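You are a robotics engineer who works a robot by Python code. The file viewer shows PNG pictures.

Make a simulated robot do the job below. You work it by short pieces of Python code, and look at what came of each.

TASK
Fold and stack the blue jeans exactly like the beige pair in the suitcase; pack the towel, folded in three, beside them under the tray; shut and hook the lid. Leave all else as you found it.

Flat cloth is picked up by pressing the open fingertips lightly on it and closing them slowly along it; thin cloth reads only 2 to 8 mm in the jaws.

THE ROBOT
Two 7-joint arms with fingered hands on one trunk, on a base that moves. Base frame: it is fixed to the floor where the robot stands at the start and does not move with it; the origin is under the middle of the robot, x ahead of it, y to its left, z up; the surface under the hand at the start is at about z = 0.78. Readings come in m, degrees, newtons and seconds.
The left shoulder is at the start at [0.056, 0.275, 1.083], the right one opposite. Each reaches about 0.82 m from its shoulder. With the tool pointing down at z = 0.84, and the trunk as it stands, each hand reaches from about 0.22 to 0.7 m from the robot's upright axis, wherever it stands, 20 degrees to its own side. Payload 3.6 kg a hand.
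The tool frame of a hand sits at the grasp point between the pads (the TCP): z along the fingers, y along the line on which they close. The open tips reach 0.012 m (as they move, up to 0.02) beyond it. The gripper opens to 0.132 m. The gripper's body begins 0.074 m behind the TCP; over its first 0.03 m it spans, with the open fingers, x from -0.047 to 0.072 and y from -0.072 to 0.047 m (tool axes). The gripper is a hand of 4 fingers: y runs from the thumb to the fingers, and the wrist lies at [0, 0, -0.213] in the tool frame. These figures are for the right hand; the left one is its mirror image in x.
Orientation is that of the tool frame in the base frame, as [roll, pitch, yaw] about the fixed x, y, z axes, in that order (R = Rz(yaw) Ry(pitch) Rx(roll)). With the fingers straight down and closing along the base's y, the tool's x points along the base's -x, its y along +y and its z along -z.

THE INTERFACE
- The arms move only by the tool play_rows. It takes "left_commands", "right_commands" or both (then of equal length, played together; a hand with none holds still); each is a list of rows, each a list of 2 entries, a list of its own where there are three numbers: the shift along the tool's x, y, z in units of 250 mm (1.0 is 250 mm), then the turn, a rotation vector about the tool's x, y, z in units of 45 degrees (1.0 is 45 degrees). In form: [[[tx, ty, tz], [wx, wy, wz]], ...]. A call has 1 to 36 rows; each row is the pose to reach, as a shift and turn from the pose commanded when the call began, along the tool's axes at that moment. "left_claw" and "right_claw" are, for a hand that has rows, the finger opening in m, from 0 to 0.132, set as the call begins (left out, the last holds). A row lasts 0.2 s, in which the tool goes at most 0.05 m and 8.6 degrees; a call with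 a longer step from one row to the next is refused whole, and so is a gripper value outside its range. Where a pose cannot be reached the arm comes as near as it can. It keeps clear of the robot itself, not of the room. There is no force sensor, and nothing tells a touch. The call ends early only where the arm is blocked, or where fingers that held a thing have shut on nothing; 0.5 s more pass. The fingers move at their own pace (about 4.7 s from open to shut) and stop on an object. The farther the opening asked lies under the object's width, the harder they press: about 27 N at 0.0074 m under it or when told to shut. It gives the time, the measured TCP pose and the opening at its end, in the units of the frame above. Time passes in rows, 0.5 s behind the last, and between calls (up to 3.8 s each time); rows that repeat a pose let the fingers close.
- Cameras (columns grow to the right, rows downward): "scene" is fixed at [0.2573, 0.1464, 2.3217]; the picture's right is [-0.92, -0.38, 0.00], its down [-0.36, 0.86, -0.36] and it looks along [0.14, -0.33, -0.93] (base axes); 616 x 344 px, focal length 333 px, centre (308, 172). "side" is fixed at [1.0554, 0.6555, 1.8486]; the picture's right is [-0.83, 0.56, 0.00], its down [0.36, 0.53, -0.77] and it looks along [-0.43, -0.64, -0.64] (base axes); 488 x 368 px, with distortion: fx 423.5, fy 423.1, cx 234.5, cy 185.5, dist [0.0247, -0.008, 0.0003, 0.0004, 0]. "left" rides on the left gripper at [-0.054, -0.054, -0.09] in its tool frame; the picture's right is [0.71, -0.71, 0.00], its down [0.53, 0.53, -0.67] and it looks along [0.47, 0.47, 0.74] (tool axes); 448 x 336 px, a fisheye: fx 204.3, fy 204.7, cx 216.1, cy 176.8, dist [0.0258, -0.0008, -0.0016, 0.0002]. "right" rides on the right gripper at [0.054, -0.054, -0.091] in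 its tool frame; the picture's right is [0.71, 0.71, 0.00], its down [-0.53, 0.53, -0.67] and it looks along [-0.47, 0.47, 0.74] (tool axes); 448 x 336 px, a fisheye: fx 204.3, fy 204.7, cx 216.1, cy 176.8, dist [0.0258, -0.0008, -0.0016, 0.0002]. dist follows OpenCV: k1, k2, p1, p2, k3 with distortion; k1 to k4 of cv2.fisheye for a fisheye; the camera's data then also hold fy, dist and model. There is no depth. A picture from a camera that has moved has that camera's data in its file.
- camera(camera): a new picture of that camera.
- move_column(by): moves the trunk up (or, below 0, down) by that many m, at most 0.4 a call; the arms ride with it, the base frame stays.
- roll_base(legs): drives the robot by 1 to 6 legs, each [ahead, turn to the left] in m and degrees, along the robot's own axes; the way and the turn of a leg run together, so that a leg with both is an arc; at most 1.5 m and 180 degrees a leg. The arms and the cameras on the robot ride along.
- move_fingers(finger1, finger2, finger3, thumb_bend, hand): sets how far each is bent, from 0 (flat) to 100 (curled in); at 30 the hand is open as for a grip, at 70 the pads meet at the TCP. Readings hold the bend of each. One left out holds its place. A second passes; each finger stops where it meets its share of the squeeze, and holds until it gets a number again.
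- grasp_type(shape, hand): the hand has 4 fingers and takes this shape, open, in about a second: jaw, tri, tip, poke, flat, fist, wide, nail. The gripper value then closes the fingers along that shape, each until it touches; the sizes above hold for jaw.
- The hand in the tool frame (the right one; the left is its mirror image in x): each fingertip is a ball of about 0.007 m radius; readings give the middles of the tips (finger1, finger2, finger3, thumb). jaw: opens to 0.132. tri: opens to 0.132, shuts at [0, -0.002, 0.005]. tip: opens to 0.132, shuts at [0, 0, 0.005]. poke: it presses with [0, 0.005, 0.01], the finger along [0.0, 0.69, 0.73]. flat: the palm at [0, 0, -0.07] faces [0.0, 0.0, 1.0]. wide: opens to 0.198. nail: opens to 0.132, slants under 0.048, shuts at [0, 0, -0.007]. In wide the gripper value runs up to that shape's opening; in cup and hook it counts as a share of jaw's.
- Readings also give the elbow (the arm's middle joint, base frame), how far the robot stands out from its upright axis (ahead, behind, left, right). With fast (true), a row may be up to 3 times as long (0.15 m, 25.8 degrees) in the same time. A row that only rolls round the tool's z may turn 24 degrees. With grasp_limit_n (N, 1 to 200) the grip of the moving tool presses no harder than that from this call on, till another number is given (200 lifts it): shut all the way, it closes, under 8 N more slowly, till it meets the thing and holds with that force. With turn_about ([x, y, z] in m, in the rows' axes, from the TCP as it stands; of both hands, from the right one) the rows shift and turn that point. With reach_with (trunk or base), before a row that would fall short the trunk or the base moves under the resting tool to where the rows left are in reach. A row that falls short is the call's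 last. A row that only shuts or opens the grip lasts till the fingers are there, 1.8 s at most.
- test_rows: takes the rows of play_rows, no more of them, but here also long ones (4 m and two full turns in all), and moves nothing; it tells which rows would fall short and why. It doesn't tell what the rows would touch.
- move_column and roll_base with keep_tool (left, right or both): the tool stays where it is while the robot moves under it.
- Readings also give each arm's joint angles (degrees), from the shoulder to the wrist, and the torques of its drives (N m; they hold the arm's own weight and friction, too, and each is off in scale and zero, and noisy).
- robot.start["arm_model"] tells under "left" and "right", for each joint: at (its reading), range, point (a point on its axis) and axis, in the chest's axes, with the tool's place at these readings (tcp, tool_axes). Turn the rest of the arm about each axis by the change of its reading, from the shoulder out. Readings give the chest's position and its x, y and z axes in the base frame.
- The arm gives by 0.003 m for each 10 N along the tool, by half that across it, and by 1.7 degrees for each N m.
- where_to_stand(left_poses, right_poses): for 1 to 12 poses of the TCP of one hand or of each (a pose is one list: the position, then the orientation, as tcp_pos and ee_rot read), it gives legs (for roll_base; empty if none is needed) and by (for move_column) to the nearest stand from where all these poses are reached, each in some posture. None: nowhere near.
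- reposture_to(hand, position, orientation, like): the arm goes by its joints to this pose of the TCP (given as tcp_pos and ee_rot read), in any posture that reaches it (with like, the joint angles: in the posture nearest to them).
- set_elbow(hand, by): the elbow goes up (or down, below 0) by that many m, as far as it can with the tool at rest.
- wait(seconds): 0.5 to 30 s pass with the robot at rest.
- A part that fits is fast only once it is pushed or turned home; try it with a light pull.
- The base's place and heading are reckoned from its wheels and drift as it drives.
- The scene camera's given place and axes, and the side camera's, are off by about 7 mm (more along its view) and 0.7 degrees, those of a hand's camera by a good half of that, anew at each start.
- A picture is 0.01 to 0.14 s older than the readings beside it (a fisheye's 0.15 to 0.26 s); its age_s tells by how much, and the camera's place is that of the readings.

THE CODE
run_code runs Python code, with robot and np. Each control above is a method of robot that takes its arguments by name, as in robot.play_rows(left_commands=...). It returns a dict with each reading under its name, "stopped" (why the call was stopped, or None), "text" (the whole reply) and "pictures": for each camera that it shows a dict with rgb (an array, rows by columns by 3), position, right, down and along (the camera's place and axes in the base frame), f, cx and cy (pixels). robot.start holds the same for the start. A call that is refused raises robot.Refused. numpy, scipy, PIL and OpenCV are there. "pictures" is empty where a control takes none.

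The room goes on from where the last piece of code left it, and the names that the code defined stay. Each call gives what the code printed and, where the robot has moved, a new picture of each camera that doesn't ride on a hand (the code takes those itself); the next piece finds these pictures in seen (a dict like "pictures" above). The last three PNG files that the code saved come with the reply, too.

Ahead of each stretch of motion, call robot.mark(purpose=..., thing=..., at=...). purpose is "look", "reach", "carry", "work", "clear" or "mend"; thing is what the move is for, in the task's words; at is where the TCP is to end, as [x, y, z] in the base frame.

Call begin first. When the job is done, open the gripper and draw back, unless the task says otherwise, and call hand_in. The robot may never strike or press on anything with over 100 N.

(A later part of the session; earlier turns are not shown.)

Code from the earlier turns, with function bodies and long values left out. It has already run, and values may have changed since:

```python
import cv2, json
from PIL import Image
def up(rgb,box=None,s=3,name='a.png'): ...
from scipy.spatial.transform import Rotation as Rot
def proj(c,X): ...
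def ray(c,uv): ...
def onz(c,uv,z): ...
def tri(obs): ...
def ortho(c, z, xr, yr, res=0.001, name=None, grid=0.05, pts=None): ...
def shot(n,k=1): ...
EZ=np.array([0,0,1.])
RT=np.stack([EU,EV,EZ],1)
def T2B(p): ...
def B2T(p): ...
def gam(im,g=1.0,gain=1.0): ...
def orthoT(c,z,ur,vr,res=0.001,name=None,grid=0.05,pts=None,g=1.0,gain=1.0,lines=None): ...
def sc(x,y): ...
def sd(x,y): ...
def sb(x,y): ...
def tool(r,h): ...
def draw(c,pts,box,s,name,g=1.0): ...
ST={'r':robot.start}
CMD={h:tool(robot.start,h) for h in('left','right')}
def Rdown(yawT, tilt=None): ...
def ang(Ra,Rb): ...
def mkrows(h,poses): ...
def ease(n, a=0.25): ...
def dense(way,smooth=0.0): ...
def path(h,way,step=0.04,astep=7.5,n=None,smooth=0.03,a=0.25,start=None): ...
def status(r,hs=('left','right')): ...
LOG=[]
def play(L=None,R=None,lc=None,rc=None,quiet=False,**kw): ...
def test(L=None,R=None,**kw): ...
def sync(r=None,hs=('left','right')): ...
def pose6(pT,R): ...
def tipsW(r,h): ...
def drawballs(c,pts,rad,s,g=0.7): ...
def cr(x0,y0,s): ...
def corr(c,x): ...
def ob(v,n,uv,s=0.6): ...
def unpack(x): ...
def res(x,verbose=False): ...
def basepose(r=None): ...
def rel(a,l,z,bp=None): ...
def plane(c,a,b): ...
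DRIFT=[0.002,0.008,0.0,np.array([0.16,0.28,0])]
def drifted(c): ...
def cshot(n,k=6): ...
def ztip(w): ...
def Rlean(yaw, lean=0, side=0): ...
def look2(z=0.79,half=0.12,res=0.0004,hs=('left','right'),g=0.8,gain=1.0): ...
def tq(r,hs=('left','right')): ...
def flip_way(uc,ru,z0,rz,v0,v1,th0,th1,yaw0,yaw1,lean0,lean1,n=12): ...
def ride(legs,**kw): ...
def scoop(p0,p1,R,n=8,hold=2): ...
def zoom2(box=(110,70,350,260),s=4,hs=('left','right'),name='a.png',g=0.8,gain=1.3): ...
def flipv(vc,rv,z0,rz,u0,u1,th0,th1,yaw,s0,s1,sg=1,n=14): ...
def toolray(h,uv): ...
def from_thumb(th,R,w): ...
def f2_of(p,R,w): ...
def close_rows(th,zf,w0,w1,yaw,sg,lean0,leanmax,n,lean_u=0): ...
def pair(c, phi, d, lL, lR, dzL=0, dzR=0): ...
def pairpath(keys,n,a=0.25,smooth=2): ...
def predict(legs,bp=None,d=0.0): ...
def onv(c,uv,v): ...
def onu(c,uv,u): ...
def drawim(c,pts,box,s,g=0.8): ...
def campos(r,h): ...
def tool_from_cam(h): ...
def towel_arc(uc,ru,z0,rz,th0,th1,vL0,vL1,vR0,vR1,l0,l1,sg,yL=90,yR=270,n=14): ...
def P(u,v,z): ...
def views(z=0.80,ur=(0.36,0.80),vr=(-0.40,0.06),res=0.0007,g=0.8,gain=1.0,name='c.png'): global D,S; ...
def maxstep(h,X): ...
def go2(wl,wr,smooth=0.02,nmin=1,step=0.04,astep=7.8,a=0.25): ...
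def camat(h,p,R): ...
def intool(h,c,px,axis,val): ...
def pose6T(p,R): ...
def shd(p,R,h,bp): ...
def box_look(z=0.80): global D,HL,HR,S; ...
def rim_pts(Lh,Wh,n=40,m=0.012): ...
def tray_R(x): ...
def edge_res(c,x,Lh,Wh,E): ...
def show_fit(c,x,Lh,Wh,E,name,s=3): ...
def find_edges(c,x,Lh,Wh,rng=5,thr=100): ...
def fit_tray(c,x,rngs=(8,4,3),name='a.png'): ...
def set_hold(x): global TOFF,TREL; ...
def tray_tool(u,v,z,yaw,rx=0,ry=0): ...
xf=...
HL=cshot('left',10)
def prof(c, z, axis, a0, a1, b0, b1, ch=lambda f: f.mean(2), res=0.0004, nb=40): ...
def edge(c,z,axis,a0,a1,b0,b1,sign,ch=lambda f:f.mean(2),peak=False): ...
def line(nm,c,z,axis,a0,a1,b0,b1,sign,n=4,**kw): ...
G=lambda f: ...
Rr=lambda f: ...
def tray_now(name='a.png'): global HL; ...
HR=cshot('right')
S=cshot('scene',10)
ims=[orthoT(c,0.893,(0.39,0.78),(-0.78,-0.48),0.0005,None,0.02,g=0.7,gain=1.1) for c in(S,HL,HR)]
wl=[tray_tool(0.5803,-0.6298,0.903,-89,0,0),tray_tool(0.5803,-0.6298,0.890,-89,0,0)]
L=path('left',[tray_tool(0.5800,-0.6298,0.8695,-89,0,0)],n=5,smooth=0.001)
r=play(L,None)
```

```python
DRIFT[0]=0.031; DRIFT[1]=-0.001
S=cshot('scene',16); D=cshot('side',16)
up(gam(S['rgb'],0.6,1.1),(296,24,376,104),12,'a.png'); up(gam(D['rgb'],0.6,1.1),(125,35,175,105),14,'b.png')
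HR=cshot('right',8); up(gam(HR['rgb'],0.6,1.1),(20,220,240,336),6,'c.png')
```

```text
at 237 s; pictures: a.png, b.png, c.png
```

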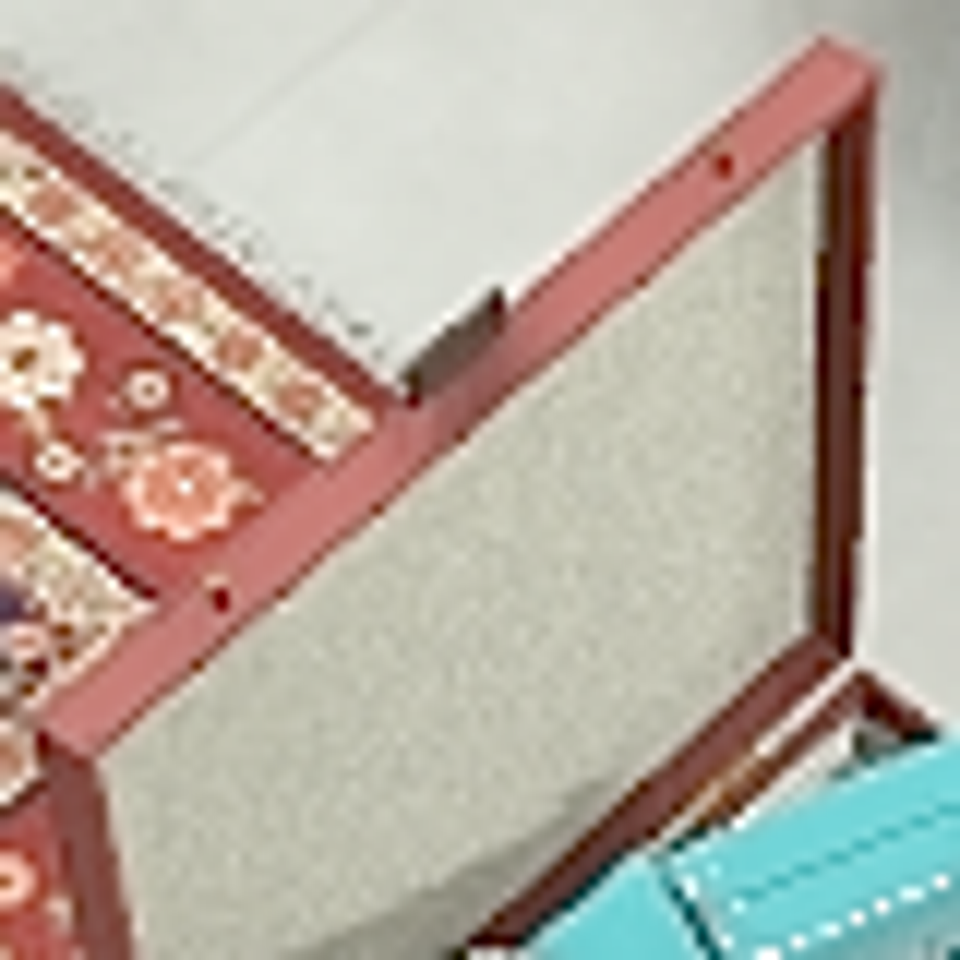

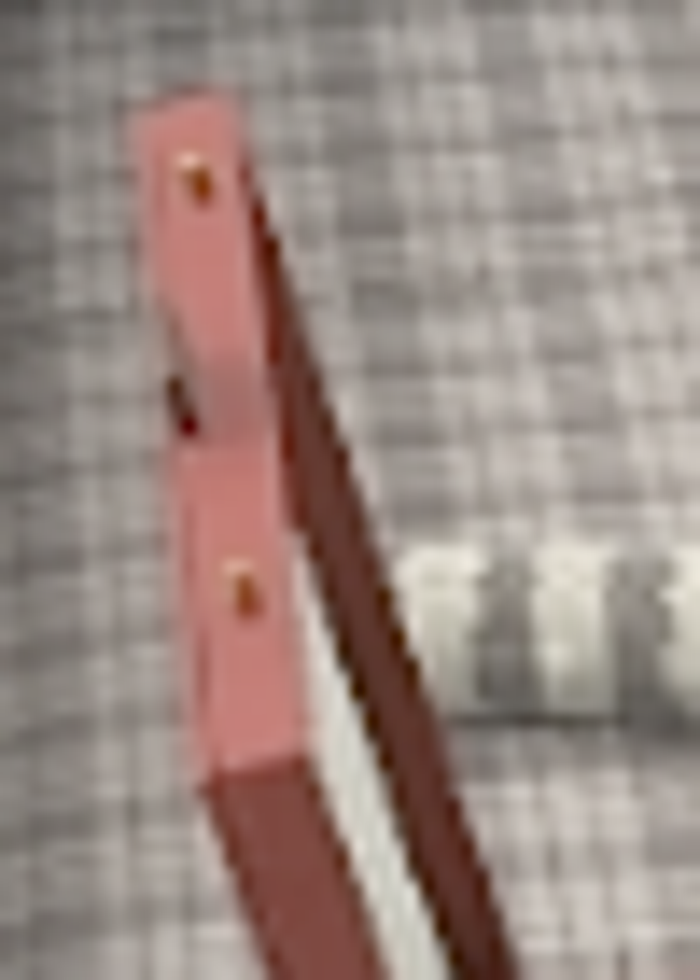

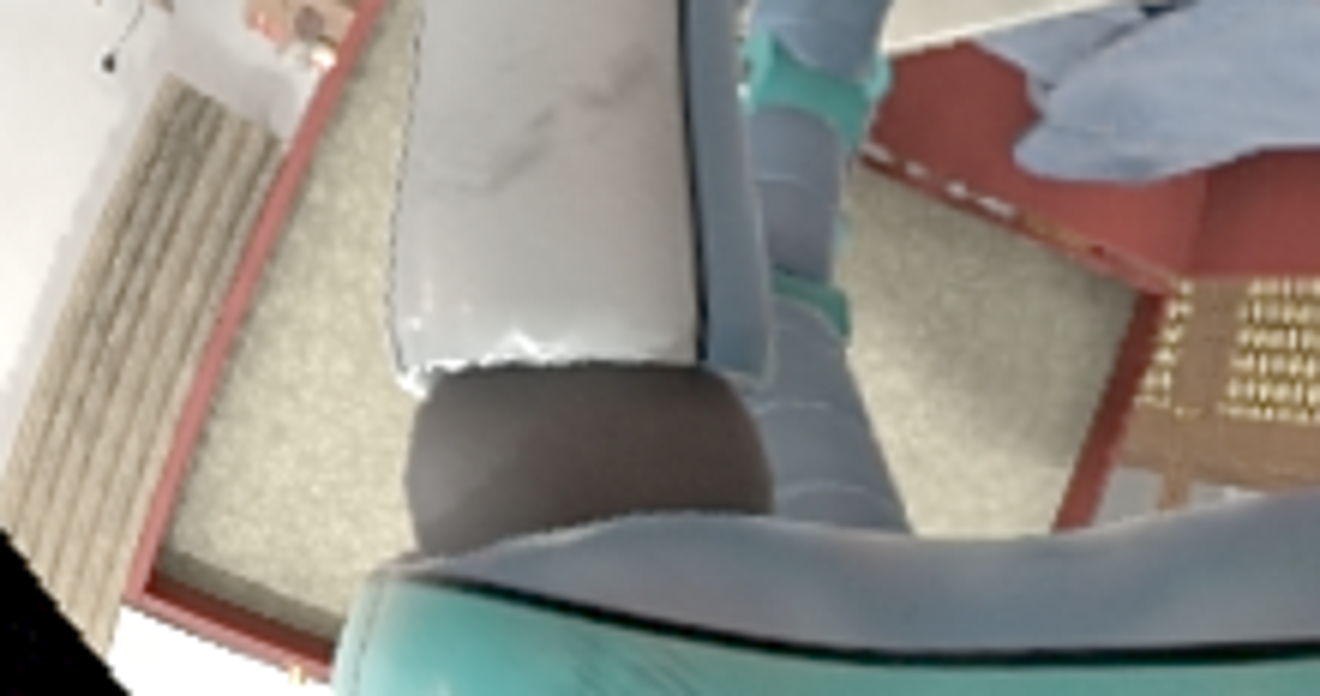

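```python
fs=lambda x,y:(296+x/12-0.5,24+y/12-0.5); fd=lambda x,y:(125+x/14-0.5,35+y/14-0.5)
G_={}
for nm,a,b in [('L rim corner',(88,762),(308,755)),('L top corner',(38,722),(205,783)),('R rim corner',(882,68),(238,92)),('R top corner',(828,34),(132,108)),('pinL base',(222,602),(247,610)),('pinL tip',(216,580),(238,568)),('pinR base',(725,168),(202,200)),('pinR tip',(727,146),(190,160)),('tab L base',(412,404),(190,438)),('tab L tip',(403,375),(176,378)),('tab R tip',(502,287),(165,298))]:
    X,e=tri([(S,fs(*a)),(D,fd(*b))]); G_[nm]=B2T(X); print(nm,B2T(X).round(4),np.round(e,4))
hin=np.array([0.7305,0.8945])
for nm,q in G_.items():
    d=q[[0,2]]-hin; print(nm,'r %.4f ang %.1f'%(np.hypot(*d),np.degrees(np.arctan2(d[1],-d[0]))))
print(r['text'][-900:])
```

```text
L rim corner [ 0.7849 -0.3165  1.1897] [0.0006 0.0006]
L top corner [ 0.81   -0.3182  1.1848] [0.0001 0.0001]
R rim corner [ 0.7824 -0.7229  1.1936] [0.001 0.001]
R top corner [ 0.8111 -0.7266  1.1888] [0.0008 0.0008]
pinL base [ 0.7956 -0.393   1.1916] [0. 0.]
pinL tip [ 0.7965 -0.3911  1.2038] [0.0005 0.0005]
pinR base [ 0.7953 -0.6523  1.1908] [0.0002 0.0002]
pinR tip [ 0.7964 -0.652   1.2019] [0.0004 0.0004]
tab L base [ 0.8054 -0.4992  1.1902] [0.0005 0.0005]
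tab L tip [ 0.8065 -0.4942  1.2085] [0.0005 0.0005]
tab R tip [ 0.8073 -0.5456  1.2084] [0.0006 0.0006]
L rim corner r 0.3002 ang 100.4
L top corner r 0.3010 ang 105.3
R rim corner r 0.3036 ang 99.8
R top corner r 0.3051 ang 105.3
pinL base r 0.3041 ang 102.4
pinL tip r 0.3163 ang 102.0
pinR base r 0.3033 ang 102.3
pinR tip r 0.3144 ang 102.1
tab L base r 0.3050 ang 104.2
tab L tip r 0.3231 ang 103.6
tab R tip r 0.3231 ang 103.7
 67.3, -90.9, 89.3, -70.9]
left_joint torques: [20.57, 3.64, 4.82, 1.41, 0.07, 0.18, 0.2]
left_elbow: [0.455, -0.549, 1.093]
right_tcp_pos: [0.0526, -0.7633, 0.9511]
right_ee_rot: [-180.0, 18.1, 158.6]
right_width: 0.0494
right_shape: fingers
right_bend: [37.0, 61.0, 39.0, 61.0]
right_fingertips: [[0.0603, 0.0001, 0.005], [-0.0007, 0.022, 0.0048], [-0.0577, -0.0005, 0.0052], [0.0001, -0.0209, 0.0043]]
right_joint angles: [101.9, 60.6, -83.2, 110.8, -79.7, 66.0, 107.9]
right_joint torques: [12.91, 2.46, 5.39, -1.76, -0.12, -0.22, 0.0]
right_elbow: [-0.2921, -0.686, 1.176]
left joints allow a turn about the tool's z of: [100.0, -240.0]
trunk travel left (down, up): [-0.34, 0.336]
robot x, y, heading: [0.0554, -0.2769, -74.5]
stands out: [0.62, 0.26, 0.38, 0.51]
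chest position: [0.061, -0.2914, 1.067]
chest axes: [[0.2612, -0.9628, -0.0695], [0.9651, 0.2618, 0.0], [0.0182, -0.0671, 0.9976]]
at 237 s; pictures: none, as the robot has not moved
```

```python
HIN=np.array([0.7305,0.8945])
def rotT(ax,deg): return Rot.from_rotvec(T2B(np.array(ax,float))*np.radians(deg)).as_matrix()
def lidpt(th,r_,n_,v):
    t=np.radians(th); return P(HIN[0]-r_*np.cos(t)+n_*np.sin(t),v,HIN[1]+r_*np.sin(t)+n_*np.cos(t))
def lidR(phi,al,yaw=-45): return rotT([0,1,0],phi-90)@rotT([1,0,0],-al)@Rdown(yaw)
def lidpose(th,r_,n_,v,phi,al): return lidpt(th,r_,n_,v),lidR(phi,al)
def emul(X,b):
    b0=basepose(); Rz=Rot.from_euler('z',b0[2]-b[2],degrees=True).as_matrix(); o0=P(b0[0],b0[1],0); o=P(b[0],b[1],0)
    return [(o0+Rz@(p-o),Rz@R) for p,R in X]
def qtest(L=None,R=None):
    a={}
    if L is not None: a['left_commands']=mkrows('left',L)
    if R is not None: a['right_commands']=mkrows('right',R)
    t=robot.test_rows(**a)['text']; return '\n'.join(l for l in t.split('\n') if 'fingertips' not in l)
def lidarc(v,a0,a1,p0=85,p1=30,n=12):
    X=[lidpose(100,0.345,0.0135,v,p0,a0)]
    for f in np.linspace(0,1,n):
        X.append(lidpose(100-96*f,0.288,0.0135,v,p0+(p1-p0)*f,a0+(a1-a0)*f))
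    p,R=X[-1]; X.append((p-R[:,2]*0.04,R)); return X
print(B2T(lidR(30,0)[:,2]),B2T(lidR(90,25)[:,2]))
for legs in ([[0,0]],[[-0.14,-18]],[[-0.15,-28]],[[-0.13,0]]):
    b=tuple(predict(legs)) if legs[0][0] else basepose()
    for v,a0,a1,p1 in((-0.42,20,0,35),(-0.45,25,25,40),(-0.50,35,35,40)):
        X=emul(lidarc(v,a0,a1,85,p1),b); X=[(X[0][0]+T2B([-0.12,0,-0.03]),X[0][1])]+X
        print('---',np.round(b,3),v,a0,a1,p1); print(qtest(X)[:420])
```

```text
[ 0.866 -0.    -0.5  ] [ 0.     -0.4226 -0.9063]
--- [  0.153  -0.237 -53.   ] -0.42 20 0 35
every row is in reach
--- [  0.153  -0.237 -53.   ] -0.45 25 25 40
left hand would fall short: row 15 (row 15: the arm would meet the robot's body; short by 0.016 m and 0.0 degrees; the last pose is in reach with the trunk moved by -0.1 m; with reach_with the robot looks for a place from which the rows are in reach)
--- [  0.153  -0.237 -53.   ] -0.5 35 35 40
every row is in reach
--- [  0.088  -0.114 -71.   ] -0.42 20 0 35
every row is in reach
--- [  0.088  -0.114 -71.   ] -0.45 25 25 40
every row is in reach
--- [  0.088  -0.114 -71.   ] -0.5 35 35 40
every row is in reach
--- [  0.095  -0.101 -81.   ] -0.42 20 0 35
every row is in reach
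--- [  0.095  -0.101 -81.   ] -0.45 25 25 40
every row is in reach
--- [  0.095  -0.101 -81.   ] -0.5 35 35 40
every row is in reach
--- [  0.075  -0.134 -53.   ] -0.42 20 0 35
left hand would fall short: row 2, 3 (row 2: the arm is stretched; short by 0.072 m and 0.0 degrees; another posture of the arm reaches the last pose; with reach_with the robot looks for a place from which the rows are in reach)
--- [  0.075  -0.134 -53.   ] -0.45 25 25 40
left hand would fall short: row 2, 3 (row 2: the arm is stretched; short by 0.078 m and 0.0 degrees; another posture of the arm reaches the last pose; with reach_with the robot looks for a place from which the rows are in reach)
--- [  0.075  -0.134 -53.   ] -0.5 35 35 40
left hand would fall short: row 2, 3 (row 2: the arm is stretched; short by 0.081 m and 0.0 degrees; another posture of the arm reaches the last pose; with reach_with the robot looks for a place from which the rows are in reach)
at 237 s; pictures: scene, side
```

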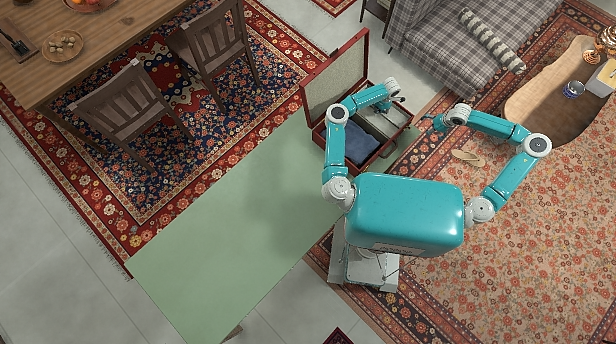

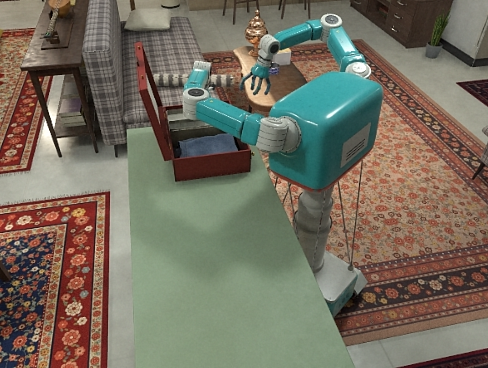

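```python
def orthoU(c,u,vr,zr,res=0.0003,grid=0.01,g=0.7,gain=1.1,pts=None):
    zs=np.arange(zr[1],zr[0],-res); vs=np.arange(vr[1],vr[0],-res); Z,V=np.meshgrid(zs,vs,indexing='ij')
    uv=proj(c,T2B(np.stack([np.full_like(Z,u),V,Z],-1))).astype(np.float32)
    im=np.ascontiguousarray(gam(cv2.remap(c['rgb'],uv[...,0],uv[...,1],cv2.INTER_CUBIC),g,gain)); ov=im.copy()
    zz=np.arange(np.ceil(zr[0]/grid)*grid,zr[1],grid); vv=np.arange(np.ceil(vr[0]/grid)*grid,vr[1],grid)
    for z in zz: q=int(round((zr[1]-z)/res)); cv2.line(ov,(0,q),(im.shape[1],q),(255,255,255),1)
    for v in vv: q=int(round((vr[1]-v)/res)); cv2.line(ov,(q,0),(q,im.shape[0]),(255,255,255),1)
    im=cv2.addWeighted(ov,0.25,im,0.75,0)
    for z in zz: cv2.putText(im,'%.2f'%z,(2,int(round((zr[1]-z)/res))-2),0,0.4,(255,255,0),1)
    for v in vv: cv2.putText(im,'%.2f'%abs(v),(int(round((vr[1]-v)/res))+2,12),0,0.35,(255,255,0),1)
    for p in pts or []: cv2.circle(im,(int(round((vr[1]-p[1])/res)),int(round((zr[1]-p[2])/res))),3,(255,0,255),-1)
    return im
Image.fromarray(orthoU(HR,0.428,(-0.75,-0.60),(0.78,0.92),0.0002)).save('a.png')
up(gam(S['rgb'],0.6,1.1),(352,120,428,186),14,'b.png')
def hookR(pitch,az=0,yaw=45): return rotT([0,0,1],az)@rotT([0,1,0],pitch-90)@Rdown(yaw)
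for legs in ([[-0.14,-18]],[[-0.14,-10]],[[-0.17,-15]]):
    b=tuple(predict(legs))
    for pitch in(25,):
        Rh=hookR(pitch)
        X=[(P(0.36,-0.68,0.875),Rh),(P(0.404,-0.68,0.855),Rh),(P(0.404,-0.652,0.89),Rh),(P(0.35,-0.652,0.91),Rh),(P(0.35,-0.36,0.88),Rh),(P(0.404,-0.36,0.855),Rh),(P(0.404,-0.392,0.89),Rh),(P(0.35,-0.392,0.91),Rh)]
        print('---',np.round(b,3),pitch); print(qtest(None,emul(X,b))[:500])
    X=emul(lidarc(-0.43,20,5,85,32),b); X=[(X[0][0]+T2B([-0.12,0,-0.03]),X[0][1])]+X; print(qtest(X)[:300])
```

```text
--- [  0.088  -0.114 -71.   ] 25
every row is in reach
left hand would fall short: row 2 (row 2: the arm is stretched; short by 0.004 m and 0.0 degrees; another posture of the arm reaches the last pose; with reach_with the robot looks for a place from which the rows are in reach)
--- [  0.079  -0.119 -63.   ] 25
every row is in reach
left hand would fall short: row 2, 3 (row 2: the arm is stretched; short by 0.036 m and 0.0 degrees; another posture of the arm reaches the last pose; with reach_with the robot looks for a place from which the rows are in reach)
--- [  0.07  -0.09 -68.  ] 25
every row is in reach
left hand would fall short: row 2, 3 (row 2: the arm is stretched; short by 0.04 m and 0.0 degrees; another posture of the arm reaches the last pose; with reach_with the robot looks for a place from which the rows are in reach)
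at 237 s; pictures: scene, side, a.png, b.png
```

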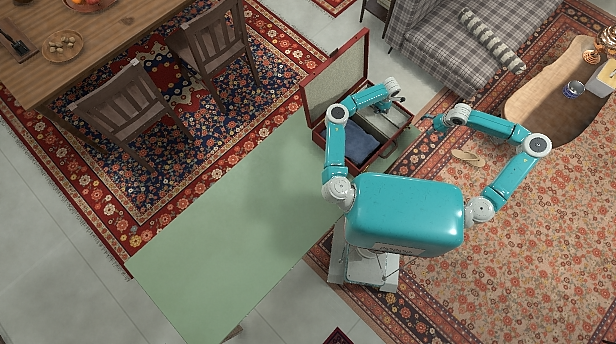

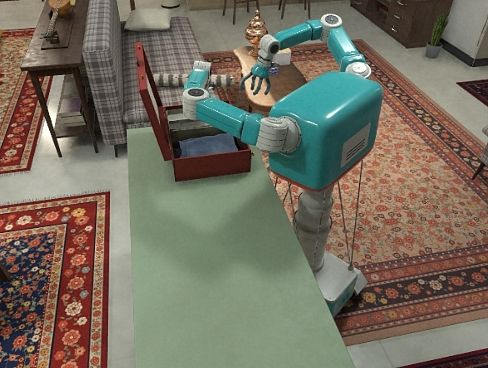

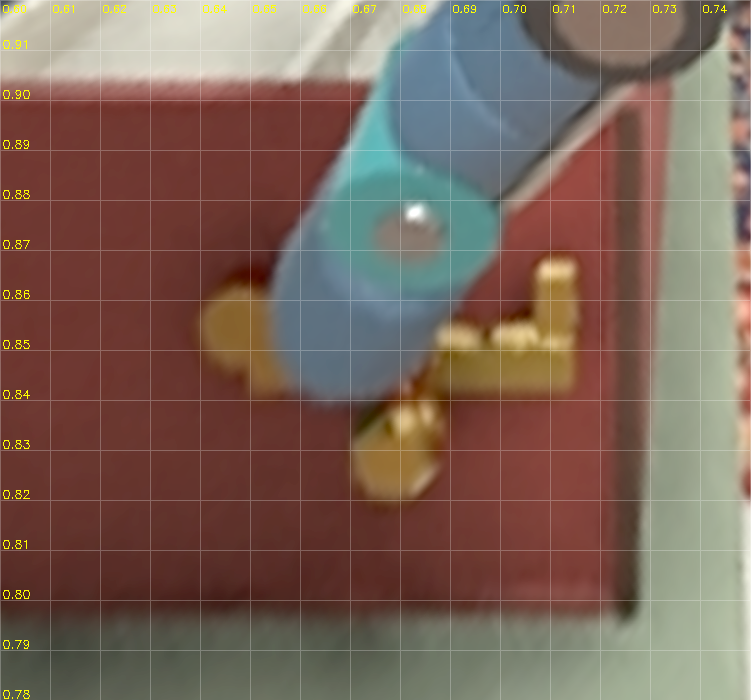

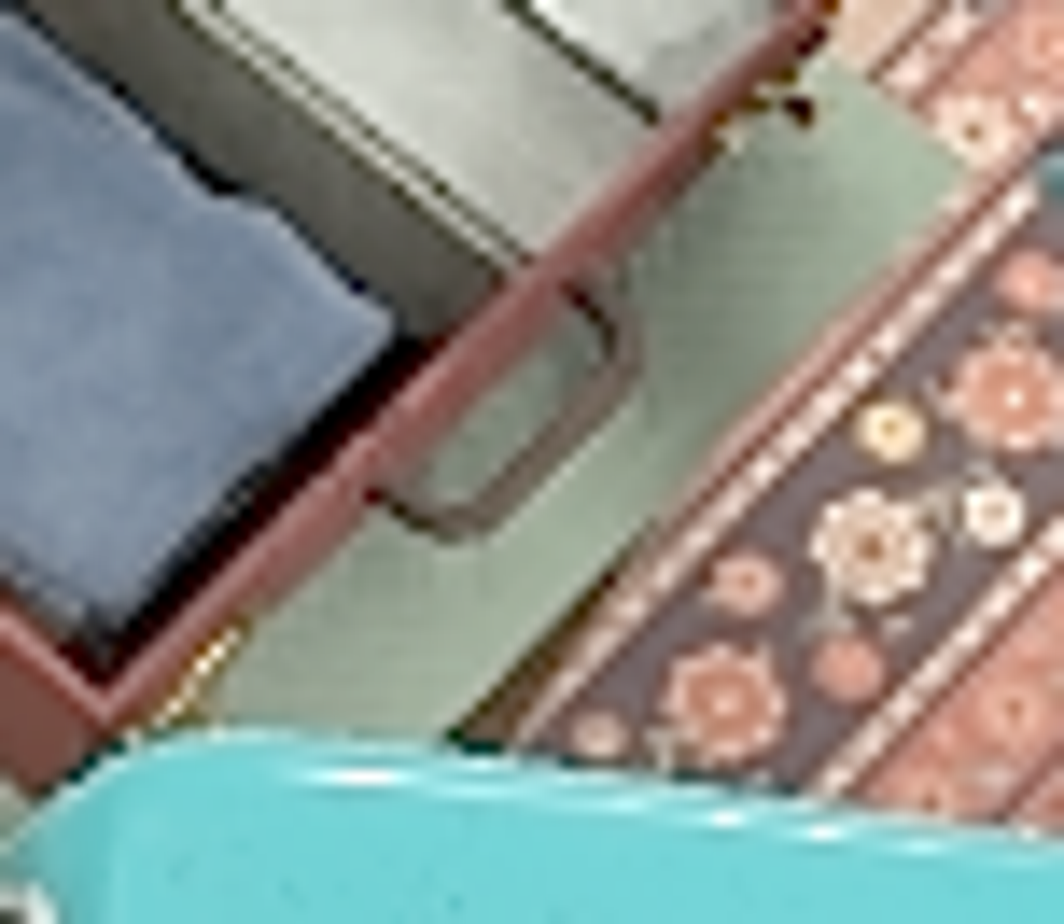

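```python
def shoulder(r,h='left'):
    cp=np.array(r['chest position']); ax=np.array(r['chest axes']); return cp+ax.T@np.array([0.032,0.275 if h=='left' else -0.275,0.02])
def swivel(r,h='left'):
    s=shoulder(r,h); p,R=tool(r,h); w=p-R[:,2]*0.213; e=np.array(r[h+'_elbow']); d=(w-s)/np.linalg.norm(w-s); o=(e-s)-((e-s)@d)*d
    side=np.cross(EZ,d); side/=np.linalg.norm(side); upv=np.cross(d,side)
    return np.linalg.norm(e-s).round(3),np.linalg.norm(w-e).round(3),np.degrees(np.arctan2(o@upv,o@side)).round(0),B2T(w).round(2)
for r_ in LOG[-18::2]: print(swivel(r_))
def elbow_at(s,w,sw,a=0.30,b=0.305):
    D_=np.linalg.norm(w-s); d=(w-s)/D_; x=(a*a-b*b+D_*D_)/(2*D_); hgt=np.sqrt(max(a*a-x*x,0)); side=np.cross(EZ,d); side/=np.linalg.norm(side); upv=np.cross(d,side)
    return s+d*x+hgt*(side*np.cos(np.radians(sw))+upv*np.sin(np.radians(sw)))
def lid_dist(q,th):
    q=B2T(q); t=np.radians(th); du,dz=q[0]-HIN[0],q[2]-HIN[1]; r_=-du*np.cos(t)+dz*np.sin(t); n_=du*np.sin(t)+dz*np.cos(t)
    return np.sqrt(max(-r_,r_-0.31,0)**2+max(-n_,n_-0.027,0)**2+max(q[1]+0.316,-0.725-q[1],0)**2)
s=shoulder(ST['r']); print(B2T(s))
for v,a0,a1 in((-0.445,20,0),(-0.40,20,-10)):
  for sw in(-10,10,30):
    out=[]
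    for f in np.linspace(0,1,9):
        th=100-96*f; p,R=lidpose(th,0.28,0.016,v,85-51*f,a0+(a1-a0)*f); w=p-R[:,2]*0.213; e=elbow_at(s,w,sw)
        out.append(min(min(lid_dist(s+(e-s)*k,th) for k in np.linspace(0,1,8))-0.055,lid_dist(e,th)-0.07,min(lid_dist(e+(w-e)*k,th) for k in np.linspace(0,1,8))-0.05))
    print(v,sw,np.round(out,3),B2T(e).round(2))
```

```text
(np.float64(0.32), np.float64(0.29), np.float64(6.0), array([0.59, 0.02, 1.18]))
(np.float64(0.32), np.float64(0.29), np.float64(5.0), array([ 0.47, -0.37,  1.23]))
(np.float64(0.319), np.float64(0.291), np.float64(6.0), array([ 0.66, -0.63,  1.22]))
(np.float64(0.321), np.float64(0.29), np.float64(7.0), array([ 0.66, -0.63,  1.03]))
(np.float64(0.314), np.float64(0.289), np.float64(22.0), array([ 0.83, -0.15,  1.1 ]))
(np.float64(0.313), np.float64(0.288), np.float64(29.0), array([ 0.83, -0.08,  1.07]))
(np.float64(0.313), np.float64(0.289), np.float64(34.0), array([ 0.83, -0.09,  1.03]))
(np.float64(0.32), np.float64(0.29), np.float64(2.0), array([ 0.55, -0.63,  1.15]))
(np.float64(0.32), np.float64(0.29), np.float64(2.0), array([ 0.56, -0.63,  1.11]))
[ 0.404  -0.1112  1.0847]
-0.445 -10 [0.068 0.06  0.048 0.027 0.02  0.026 0.028 0.024 0.022] [ 0.57 -0.36  1.03]
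-0.445 10 [0.089 0.086 0.082 0.071 0.061 0.066 0.074 0.079 0.084] [ 0.56 -0.36  1.11]
-0.445 30 [0.103 0.106 0.108 0.103 0.097 0.101 0.107 0.111 0.113] [ 0.53 -0.36  1.19]
-0.4 -10 [0.087 0.081 0.069 0.047 0.027 0.027 0.029 0.024 0.021] [ 0.57 -0.35  1.02]
-0.4 10 [0.102 0.101 0.099 0.084 0.071 0.069 0.075 0.079 0.082] [ 0.57 -0.36  1.11]
-0.4 30 [0.111 0.116 0.118 0.112 0.104 0.102 0.108 0.11  0.111] [ 0.54 -0.36  1.19]
at 237 s; pictures: none, as the robot has not moved
```

```python
robot.mark(purpose='clear',thing='tray',at=list(P(0.585,-0.62,0.95)))
p0,R0=CMD['left']
L=[(p0+EZ*0.004,R0),(p0+EZ*0.006,R0),(p0+EZ*0.0065,R0),(p0+EZ*0.007,R0)]+path('left',[(p0+EZ*0.04,R0),(P(0.585,-0.612,0.96),lidR(88,3,-82))],start=(p0+EZ*0.007,R0),n=4,smooth=0.02,a=0.2)
print(maxstep('left',L))
r=play(L,None,lc=0.085)
HL=cshot('left'); S=cshot('scene')
ims=[orthoT(c,0.874,(0.39,0.78),(-0.78,-0.28),0.0006,None,0.02,g=0.7,gain=1.1) for c in(S,HL)]
Image.fromarray(np.hstack(ims)).save('c.png')
vg=-0.445
L=path('left',[(P(0.62,-0.55,1.10),lidR(85,10,-62)),(P(0.69,-0.475,1.235),lidR(83,18,-48)),lidpose(98.5,0.356,0.0135,vg,85,20),lidpose(100,0.340,0.0135,vg,85,20)],smooth=0.03)
print(len(L),[B2T(p).round(3).tolist() for p,_ in L[-6:]]); t=test(L,None)
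```

```text
(np.float64(0.022), np.float64(3.8))
left T [ 0.5841 -0.6118  0.9609] err [-0.9  0.2  0.9] rot err 0.3 w 0.0844 elbT [ 0.642 -0.32   1.134] q [97.6, 37.7, -70.9, 72.6, -85.5, 94.3, -63.5]
t 238.8 stopped None base [0.0554, -0.2769, -74.5] chest [0.061, -0.2918, 1.0669]
13 [[0.672, -0.494, 1.2], [0.693, -0.477, 1.229], [0.729, -0.464, 1.239], [0.767, -0.453, 1.242], [0.794, -0.446, 1.239], [0.803, -0.445, 1.227]]
every row is in reach
left fingertips at the last pose, as now bent (base frame): [[0.602, -0.751, 1.238], [0.628, -0.691, 1.214], [0.564, -0.666, 1.208], [0.538, -0.726, 1.232]]
at 239 s; pictures: scene, side, c.png
```

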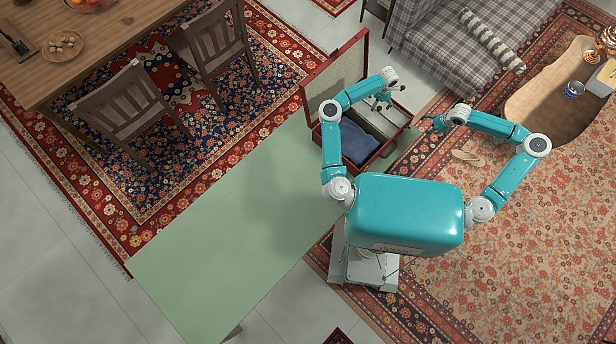

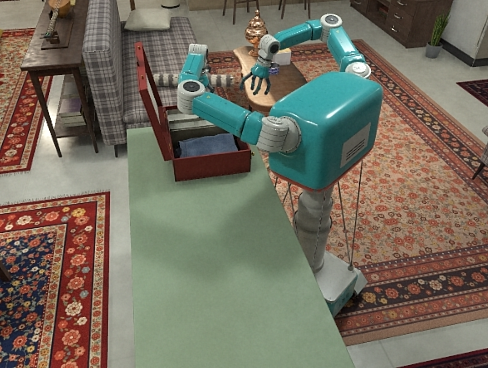

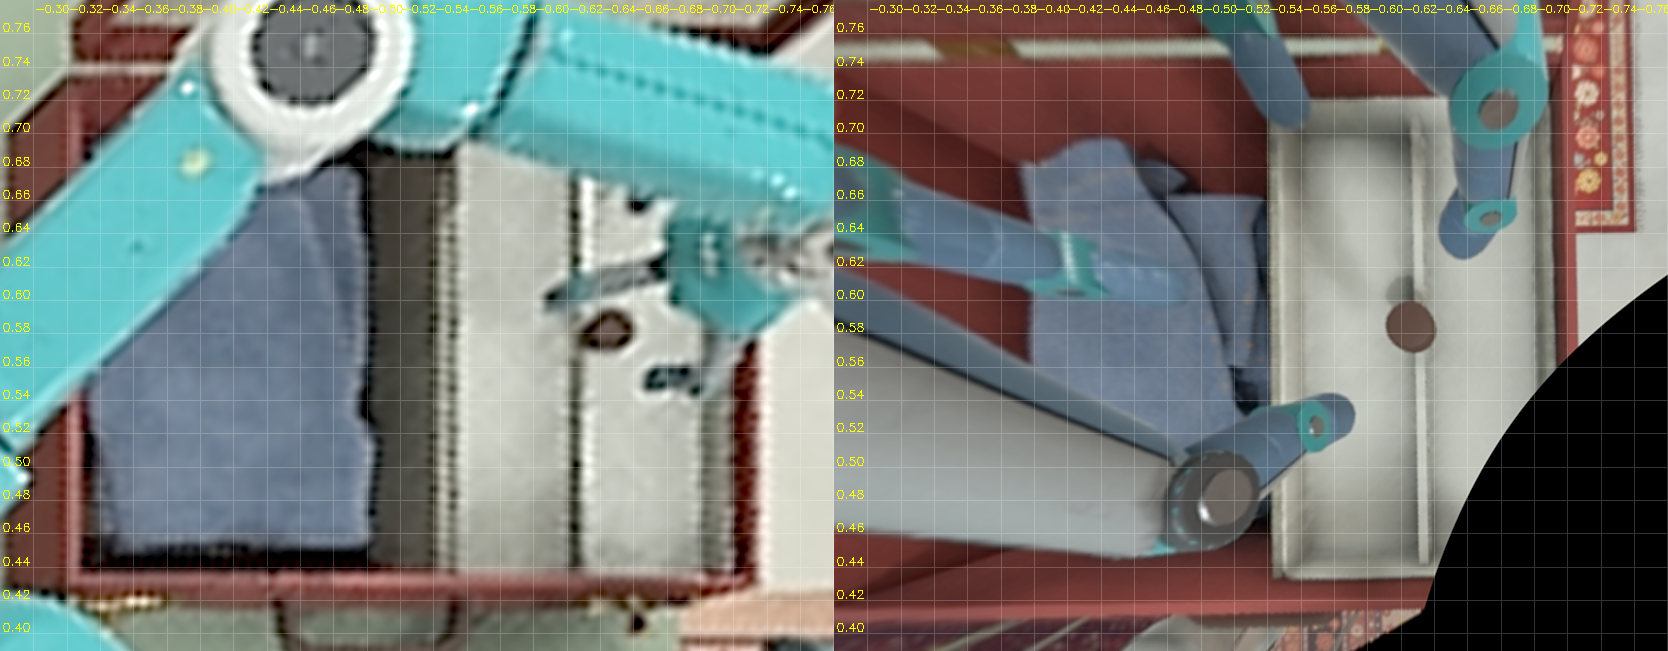

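```python
robot.mark(purpose='reach',thing='lid',at=list(lidpt(100,0.283,0.0135,vg)))
r=play(L,None); tq(r)
HL=cshot('left'); D=cshot('side'); S=cshot('scene')
def draw_lid(c,th,s,box=None,g=0.7):
    im=gam(c['rgb'],g,1.05); box=box or (0,0,im.shape[1],im.shape[0])
    im=np.array(Image.fromarray(im).crop(box).resize((int((box[2]-box[0])*s),int((box[3]-box[1])*s)),Image.BICUBIC))
    pts=[lidpt(th,0.303,n_,v) for n_ in(0,0.027) for v in np.linspace(-0.724,-0.317,42)]+[lidpt(th,r_,n_,v) for n_ in(0,0.027) for v in(-0.724,-0.317) for r_ in np.linspace(0,0.303,30)]
    for p in pts:
        q=(proj(c,p)+0.5-np.array(box[:2]))*s
        if np.all(np.abs(q)<1e4): cv2.circle(im,(int(q[0]),int(q[1])),2,(0,255,0),-1)
    return im
Image.fromarray(draw_lid(HL,100,3)).save('a.png'); Image.fromarray(draw_lid(D,100,6,(110,0,290,190))).save('b.png'); print(swivel(r))
```

```text
left T [ 0.8017 -0.4441  1.2285] err [-1.1  0.9  1.5] rot err 0.4 w 0.0845 elbT [ 0.672 -0.168  1.247] q [117.3, 68.0, -69.9, 52.7, -77.6, 106.2, -66.4]
t 241.9 stopped None base [0.0554, -0.2769, -74.5] chest [0.0609, -0.2918, 1.0681]
left tq [16.81, 0.76, 3.45, 1.69, 0.03, 0.04, 0.18] tips [[-0.0491, 0.0004, 0.005], [0.0001, 0.0496, 0.0045], [0.0489, -0.0005, 0.0049], [0.0004, -0.0481, 0.0051]] bend [44.0, 45.0, 45.0, 45.0]
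right tq [13.58, 3.17, 5.41, -1.62, -0.11, -0.22, 0.01] tips [[0.0603, 0.0001, 0.005], [-0.0007, 0.022, 0.0048], [-0.0577, -0.0005, 0.0052], [0.0001, -0.0209, 0.0043]] bend [37.0, 61.0, 39.0, 61.0]
(np.float64(0.318), np.float64(0.293), np.float64(-12.0), array([ 0.78, -0.37,  1.43]))
at 242 s; pictures: scene, side, a.png, b.png
```

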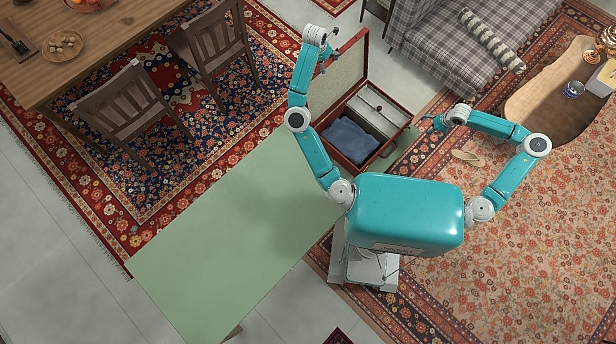

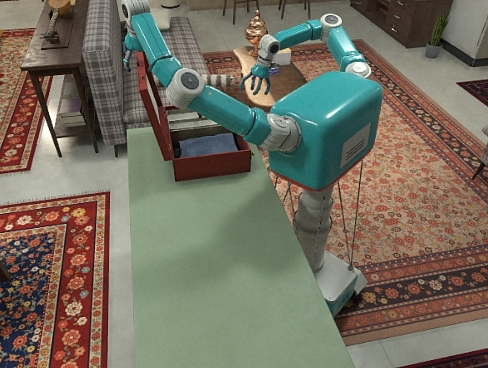

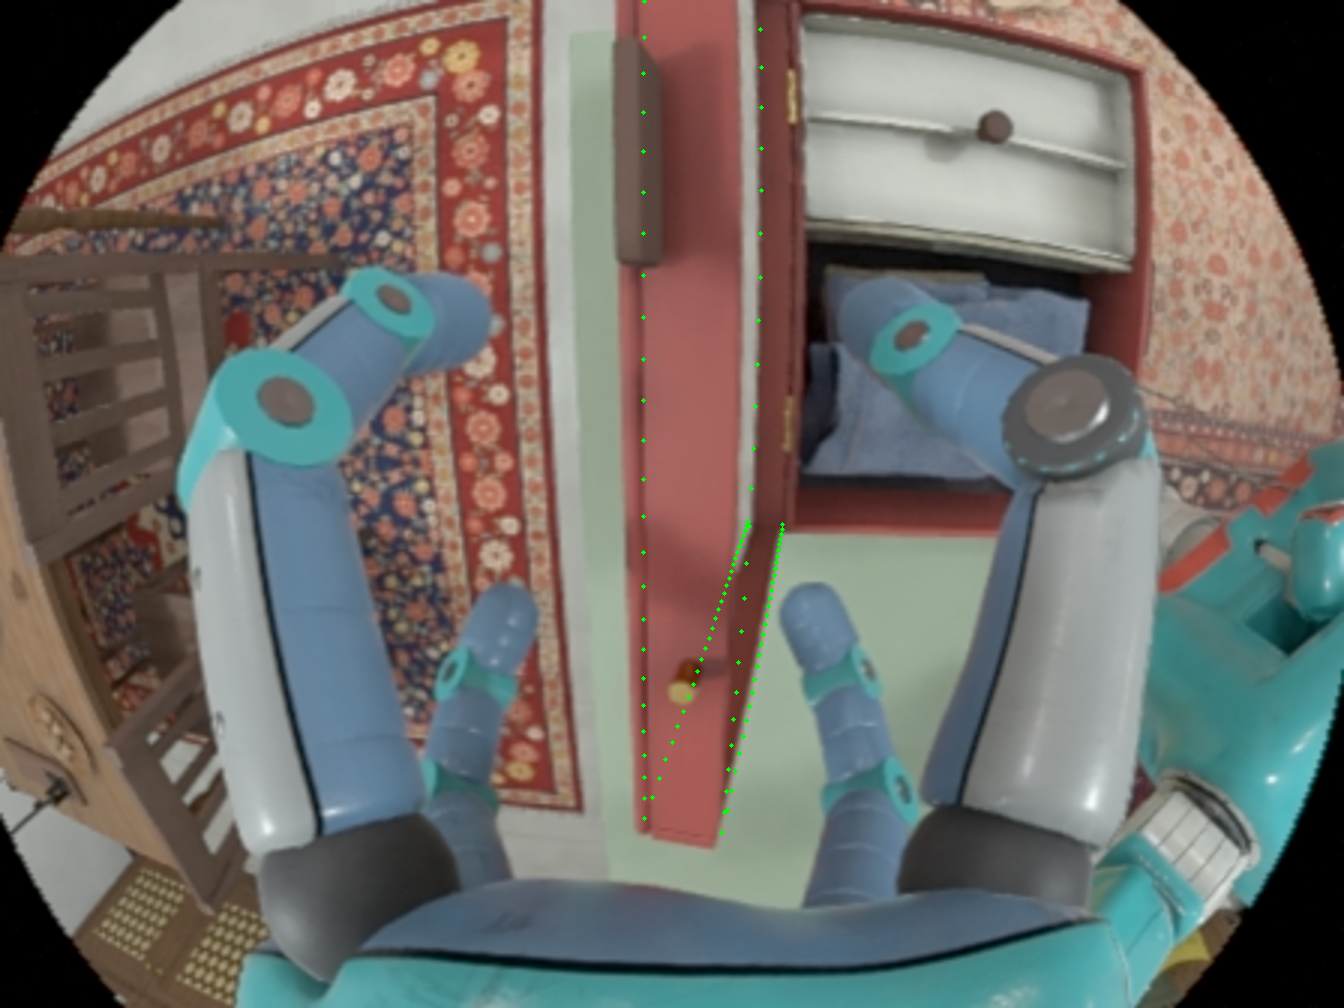

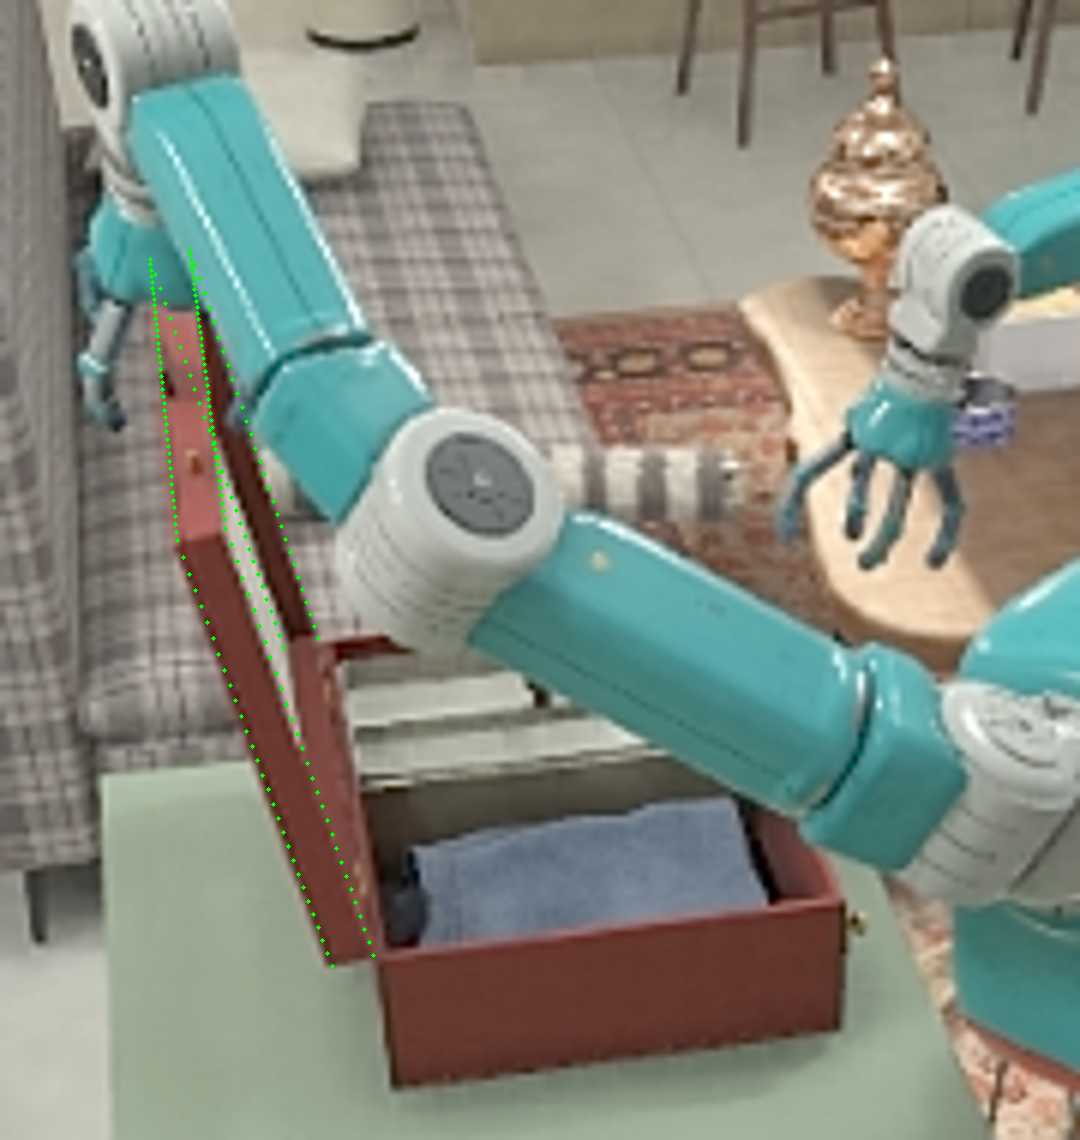

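```python
def lid_at(th):
    f=(100-th)/96.; return lidpose(th,0.283-0.005*f,0.019-0.003*f,vg,85-51*f,20*(1-f))
L=path('left',[lid_at(100)],n=5)
r=play(L,None,lc=0.070)
robot.mark(purpose='work',thing='lid, shut it',at=list(lid_at(4)[0]))
L=path('left',[lid_at(th) for th in np.linspace(100,55,16)[1:]],n=14,smooth=0.003,a=0.35); print(maxstep('left',L)); t=test(L,None)
def lid_look(th):
    global HL,D,S,HR
    HL=cshot('left'); D=cshot('side'); HR=cshot('right')
    Image.fromarray(np.hstack([draw_lid(HL,th,2.2),draw_lid(HR,th,2.2)])).save('a.png'); Image.fromarray(draw_lid(D,th,6,(130,0,310,190))).save('b.png'); print(swivel(ST['r']))
if 'every row is in reach' in t['text']:
    r=play(L,None); tq(r); lid_look(55)
```

```text
left T [ 0.7973 -0.4442  1.1705] err [-1.1  0.8  0.6] rot err 0.4 w 0.0694 elbT [ 0.692 -0.137  1.218] q [109.1, 74.6, -68.6, 68.5, -75.4, 98.8, -60.0]
t 243.1 stopped None base [0.0554, -0.2769, -74.5] chest [0.0612, -0.2919, 1.0681]
(np.float64(0.02), np.float64(2.3))
every row is in reach
left fingertips at the last pose, as now bent (base frame): [[0.392, -0.664, 1.149], [0.418, -0.612, 1.14], [0.371, -0.594, 1.111], [0.345, -0.645, 1.121]]
left T [ 0.582  -0.4447  1.1346] err [-2.   0.3  0.1] rot err 0.4 w 0.0703 elbT [ 0.649 -0.171  1.281] q [128.2, 65.7, -81.3, 115.3, -78.8, 102.0, -11.3]
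t 246.4 stopped None base [0.0554, -0.2769, -74.5] chest [0.061, -0.2918, 1.0674]
left tq [13.82, 0.79, 5.51, -2.94, -0.29, 0.44, 0.2] tips [[-0.0421, -0.0003, 0.0053], [0.0004, 0.0407, 0.0047], [0.0405, 0.0001, 0.0054], [-0.0002, -0.0425, 0.004]] bend [49.0, 49.0, 49.0, 48.0]
right tq [12.95, 2.59, 5.33, -1.51, -0.13, -0.23, 0.02] tips [[0.0603, 0.0001, 0.005], [-0.0007, 0.022, 0.0048], [-0.0577, -0.0005, 0.0052], [0.0001, -0.0209, 0.0043]] bend [37.0, 61.0, 39.0, 61.0]
(np.float64(0.319), np.float64(0.291), np.float64(21.0), array([ 0.48, -0.4 ,  1.32]))
at 246 s; pictures: scene, side, a.png, b.png
```

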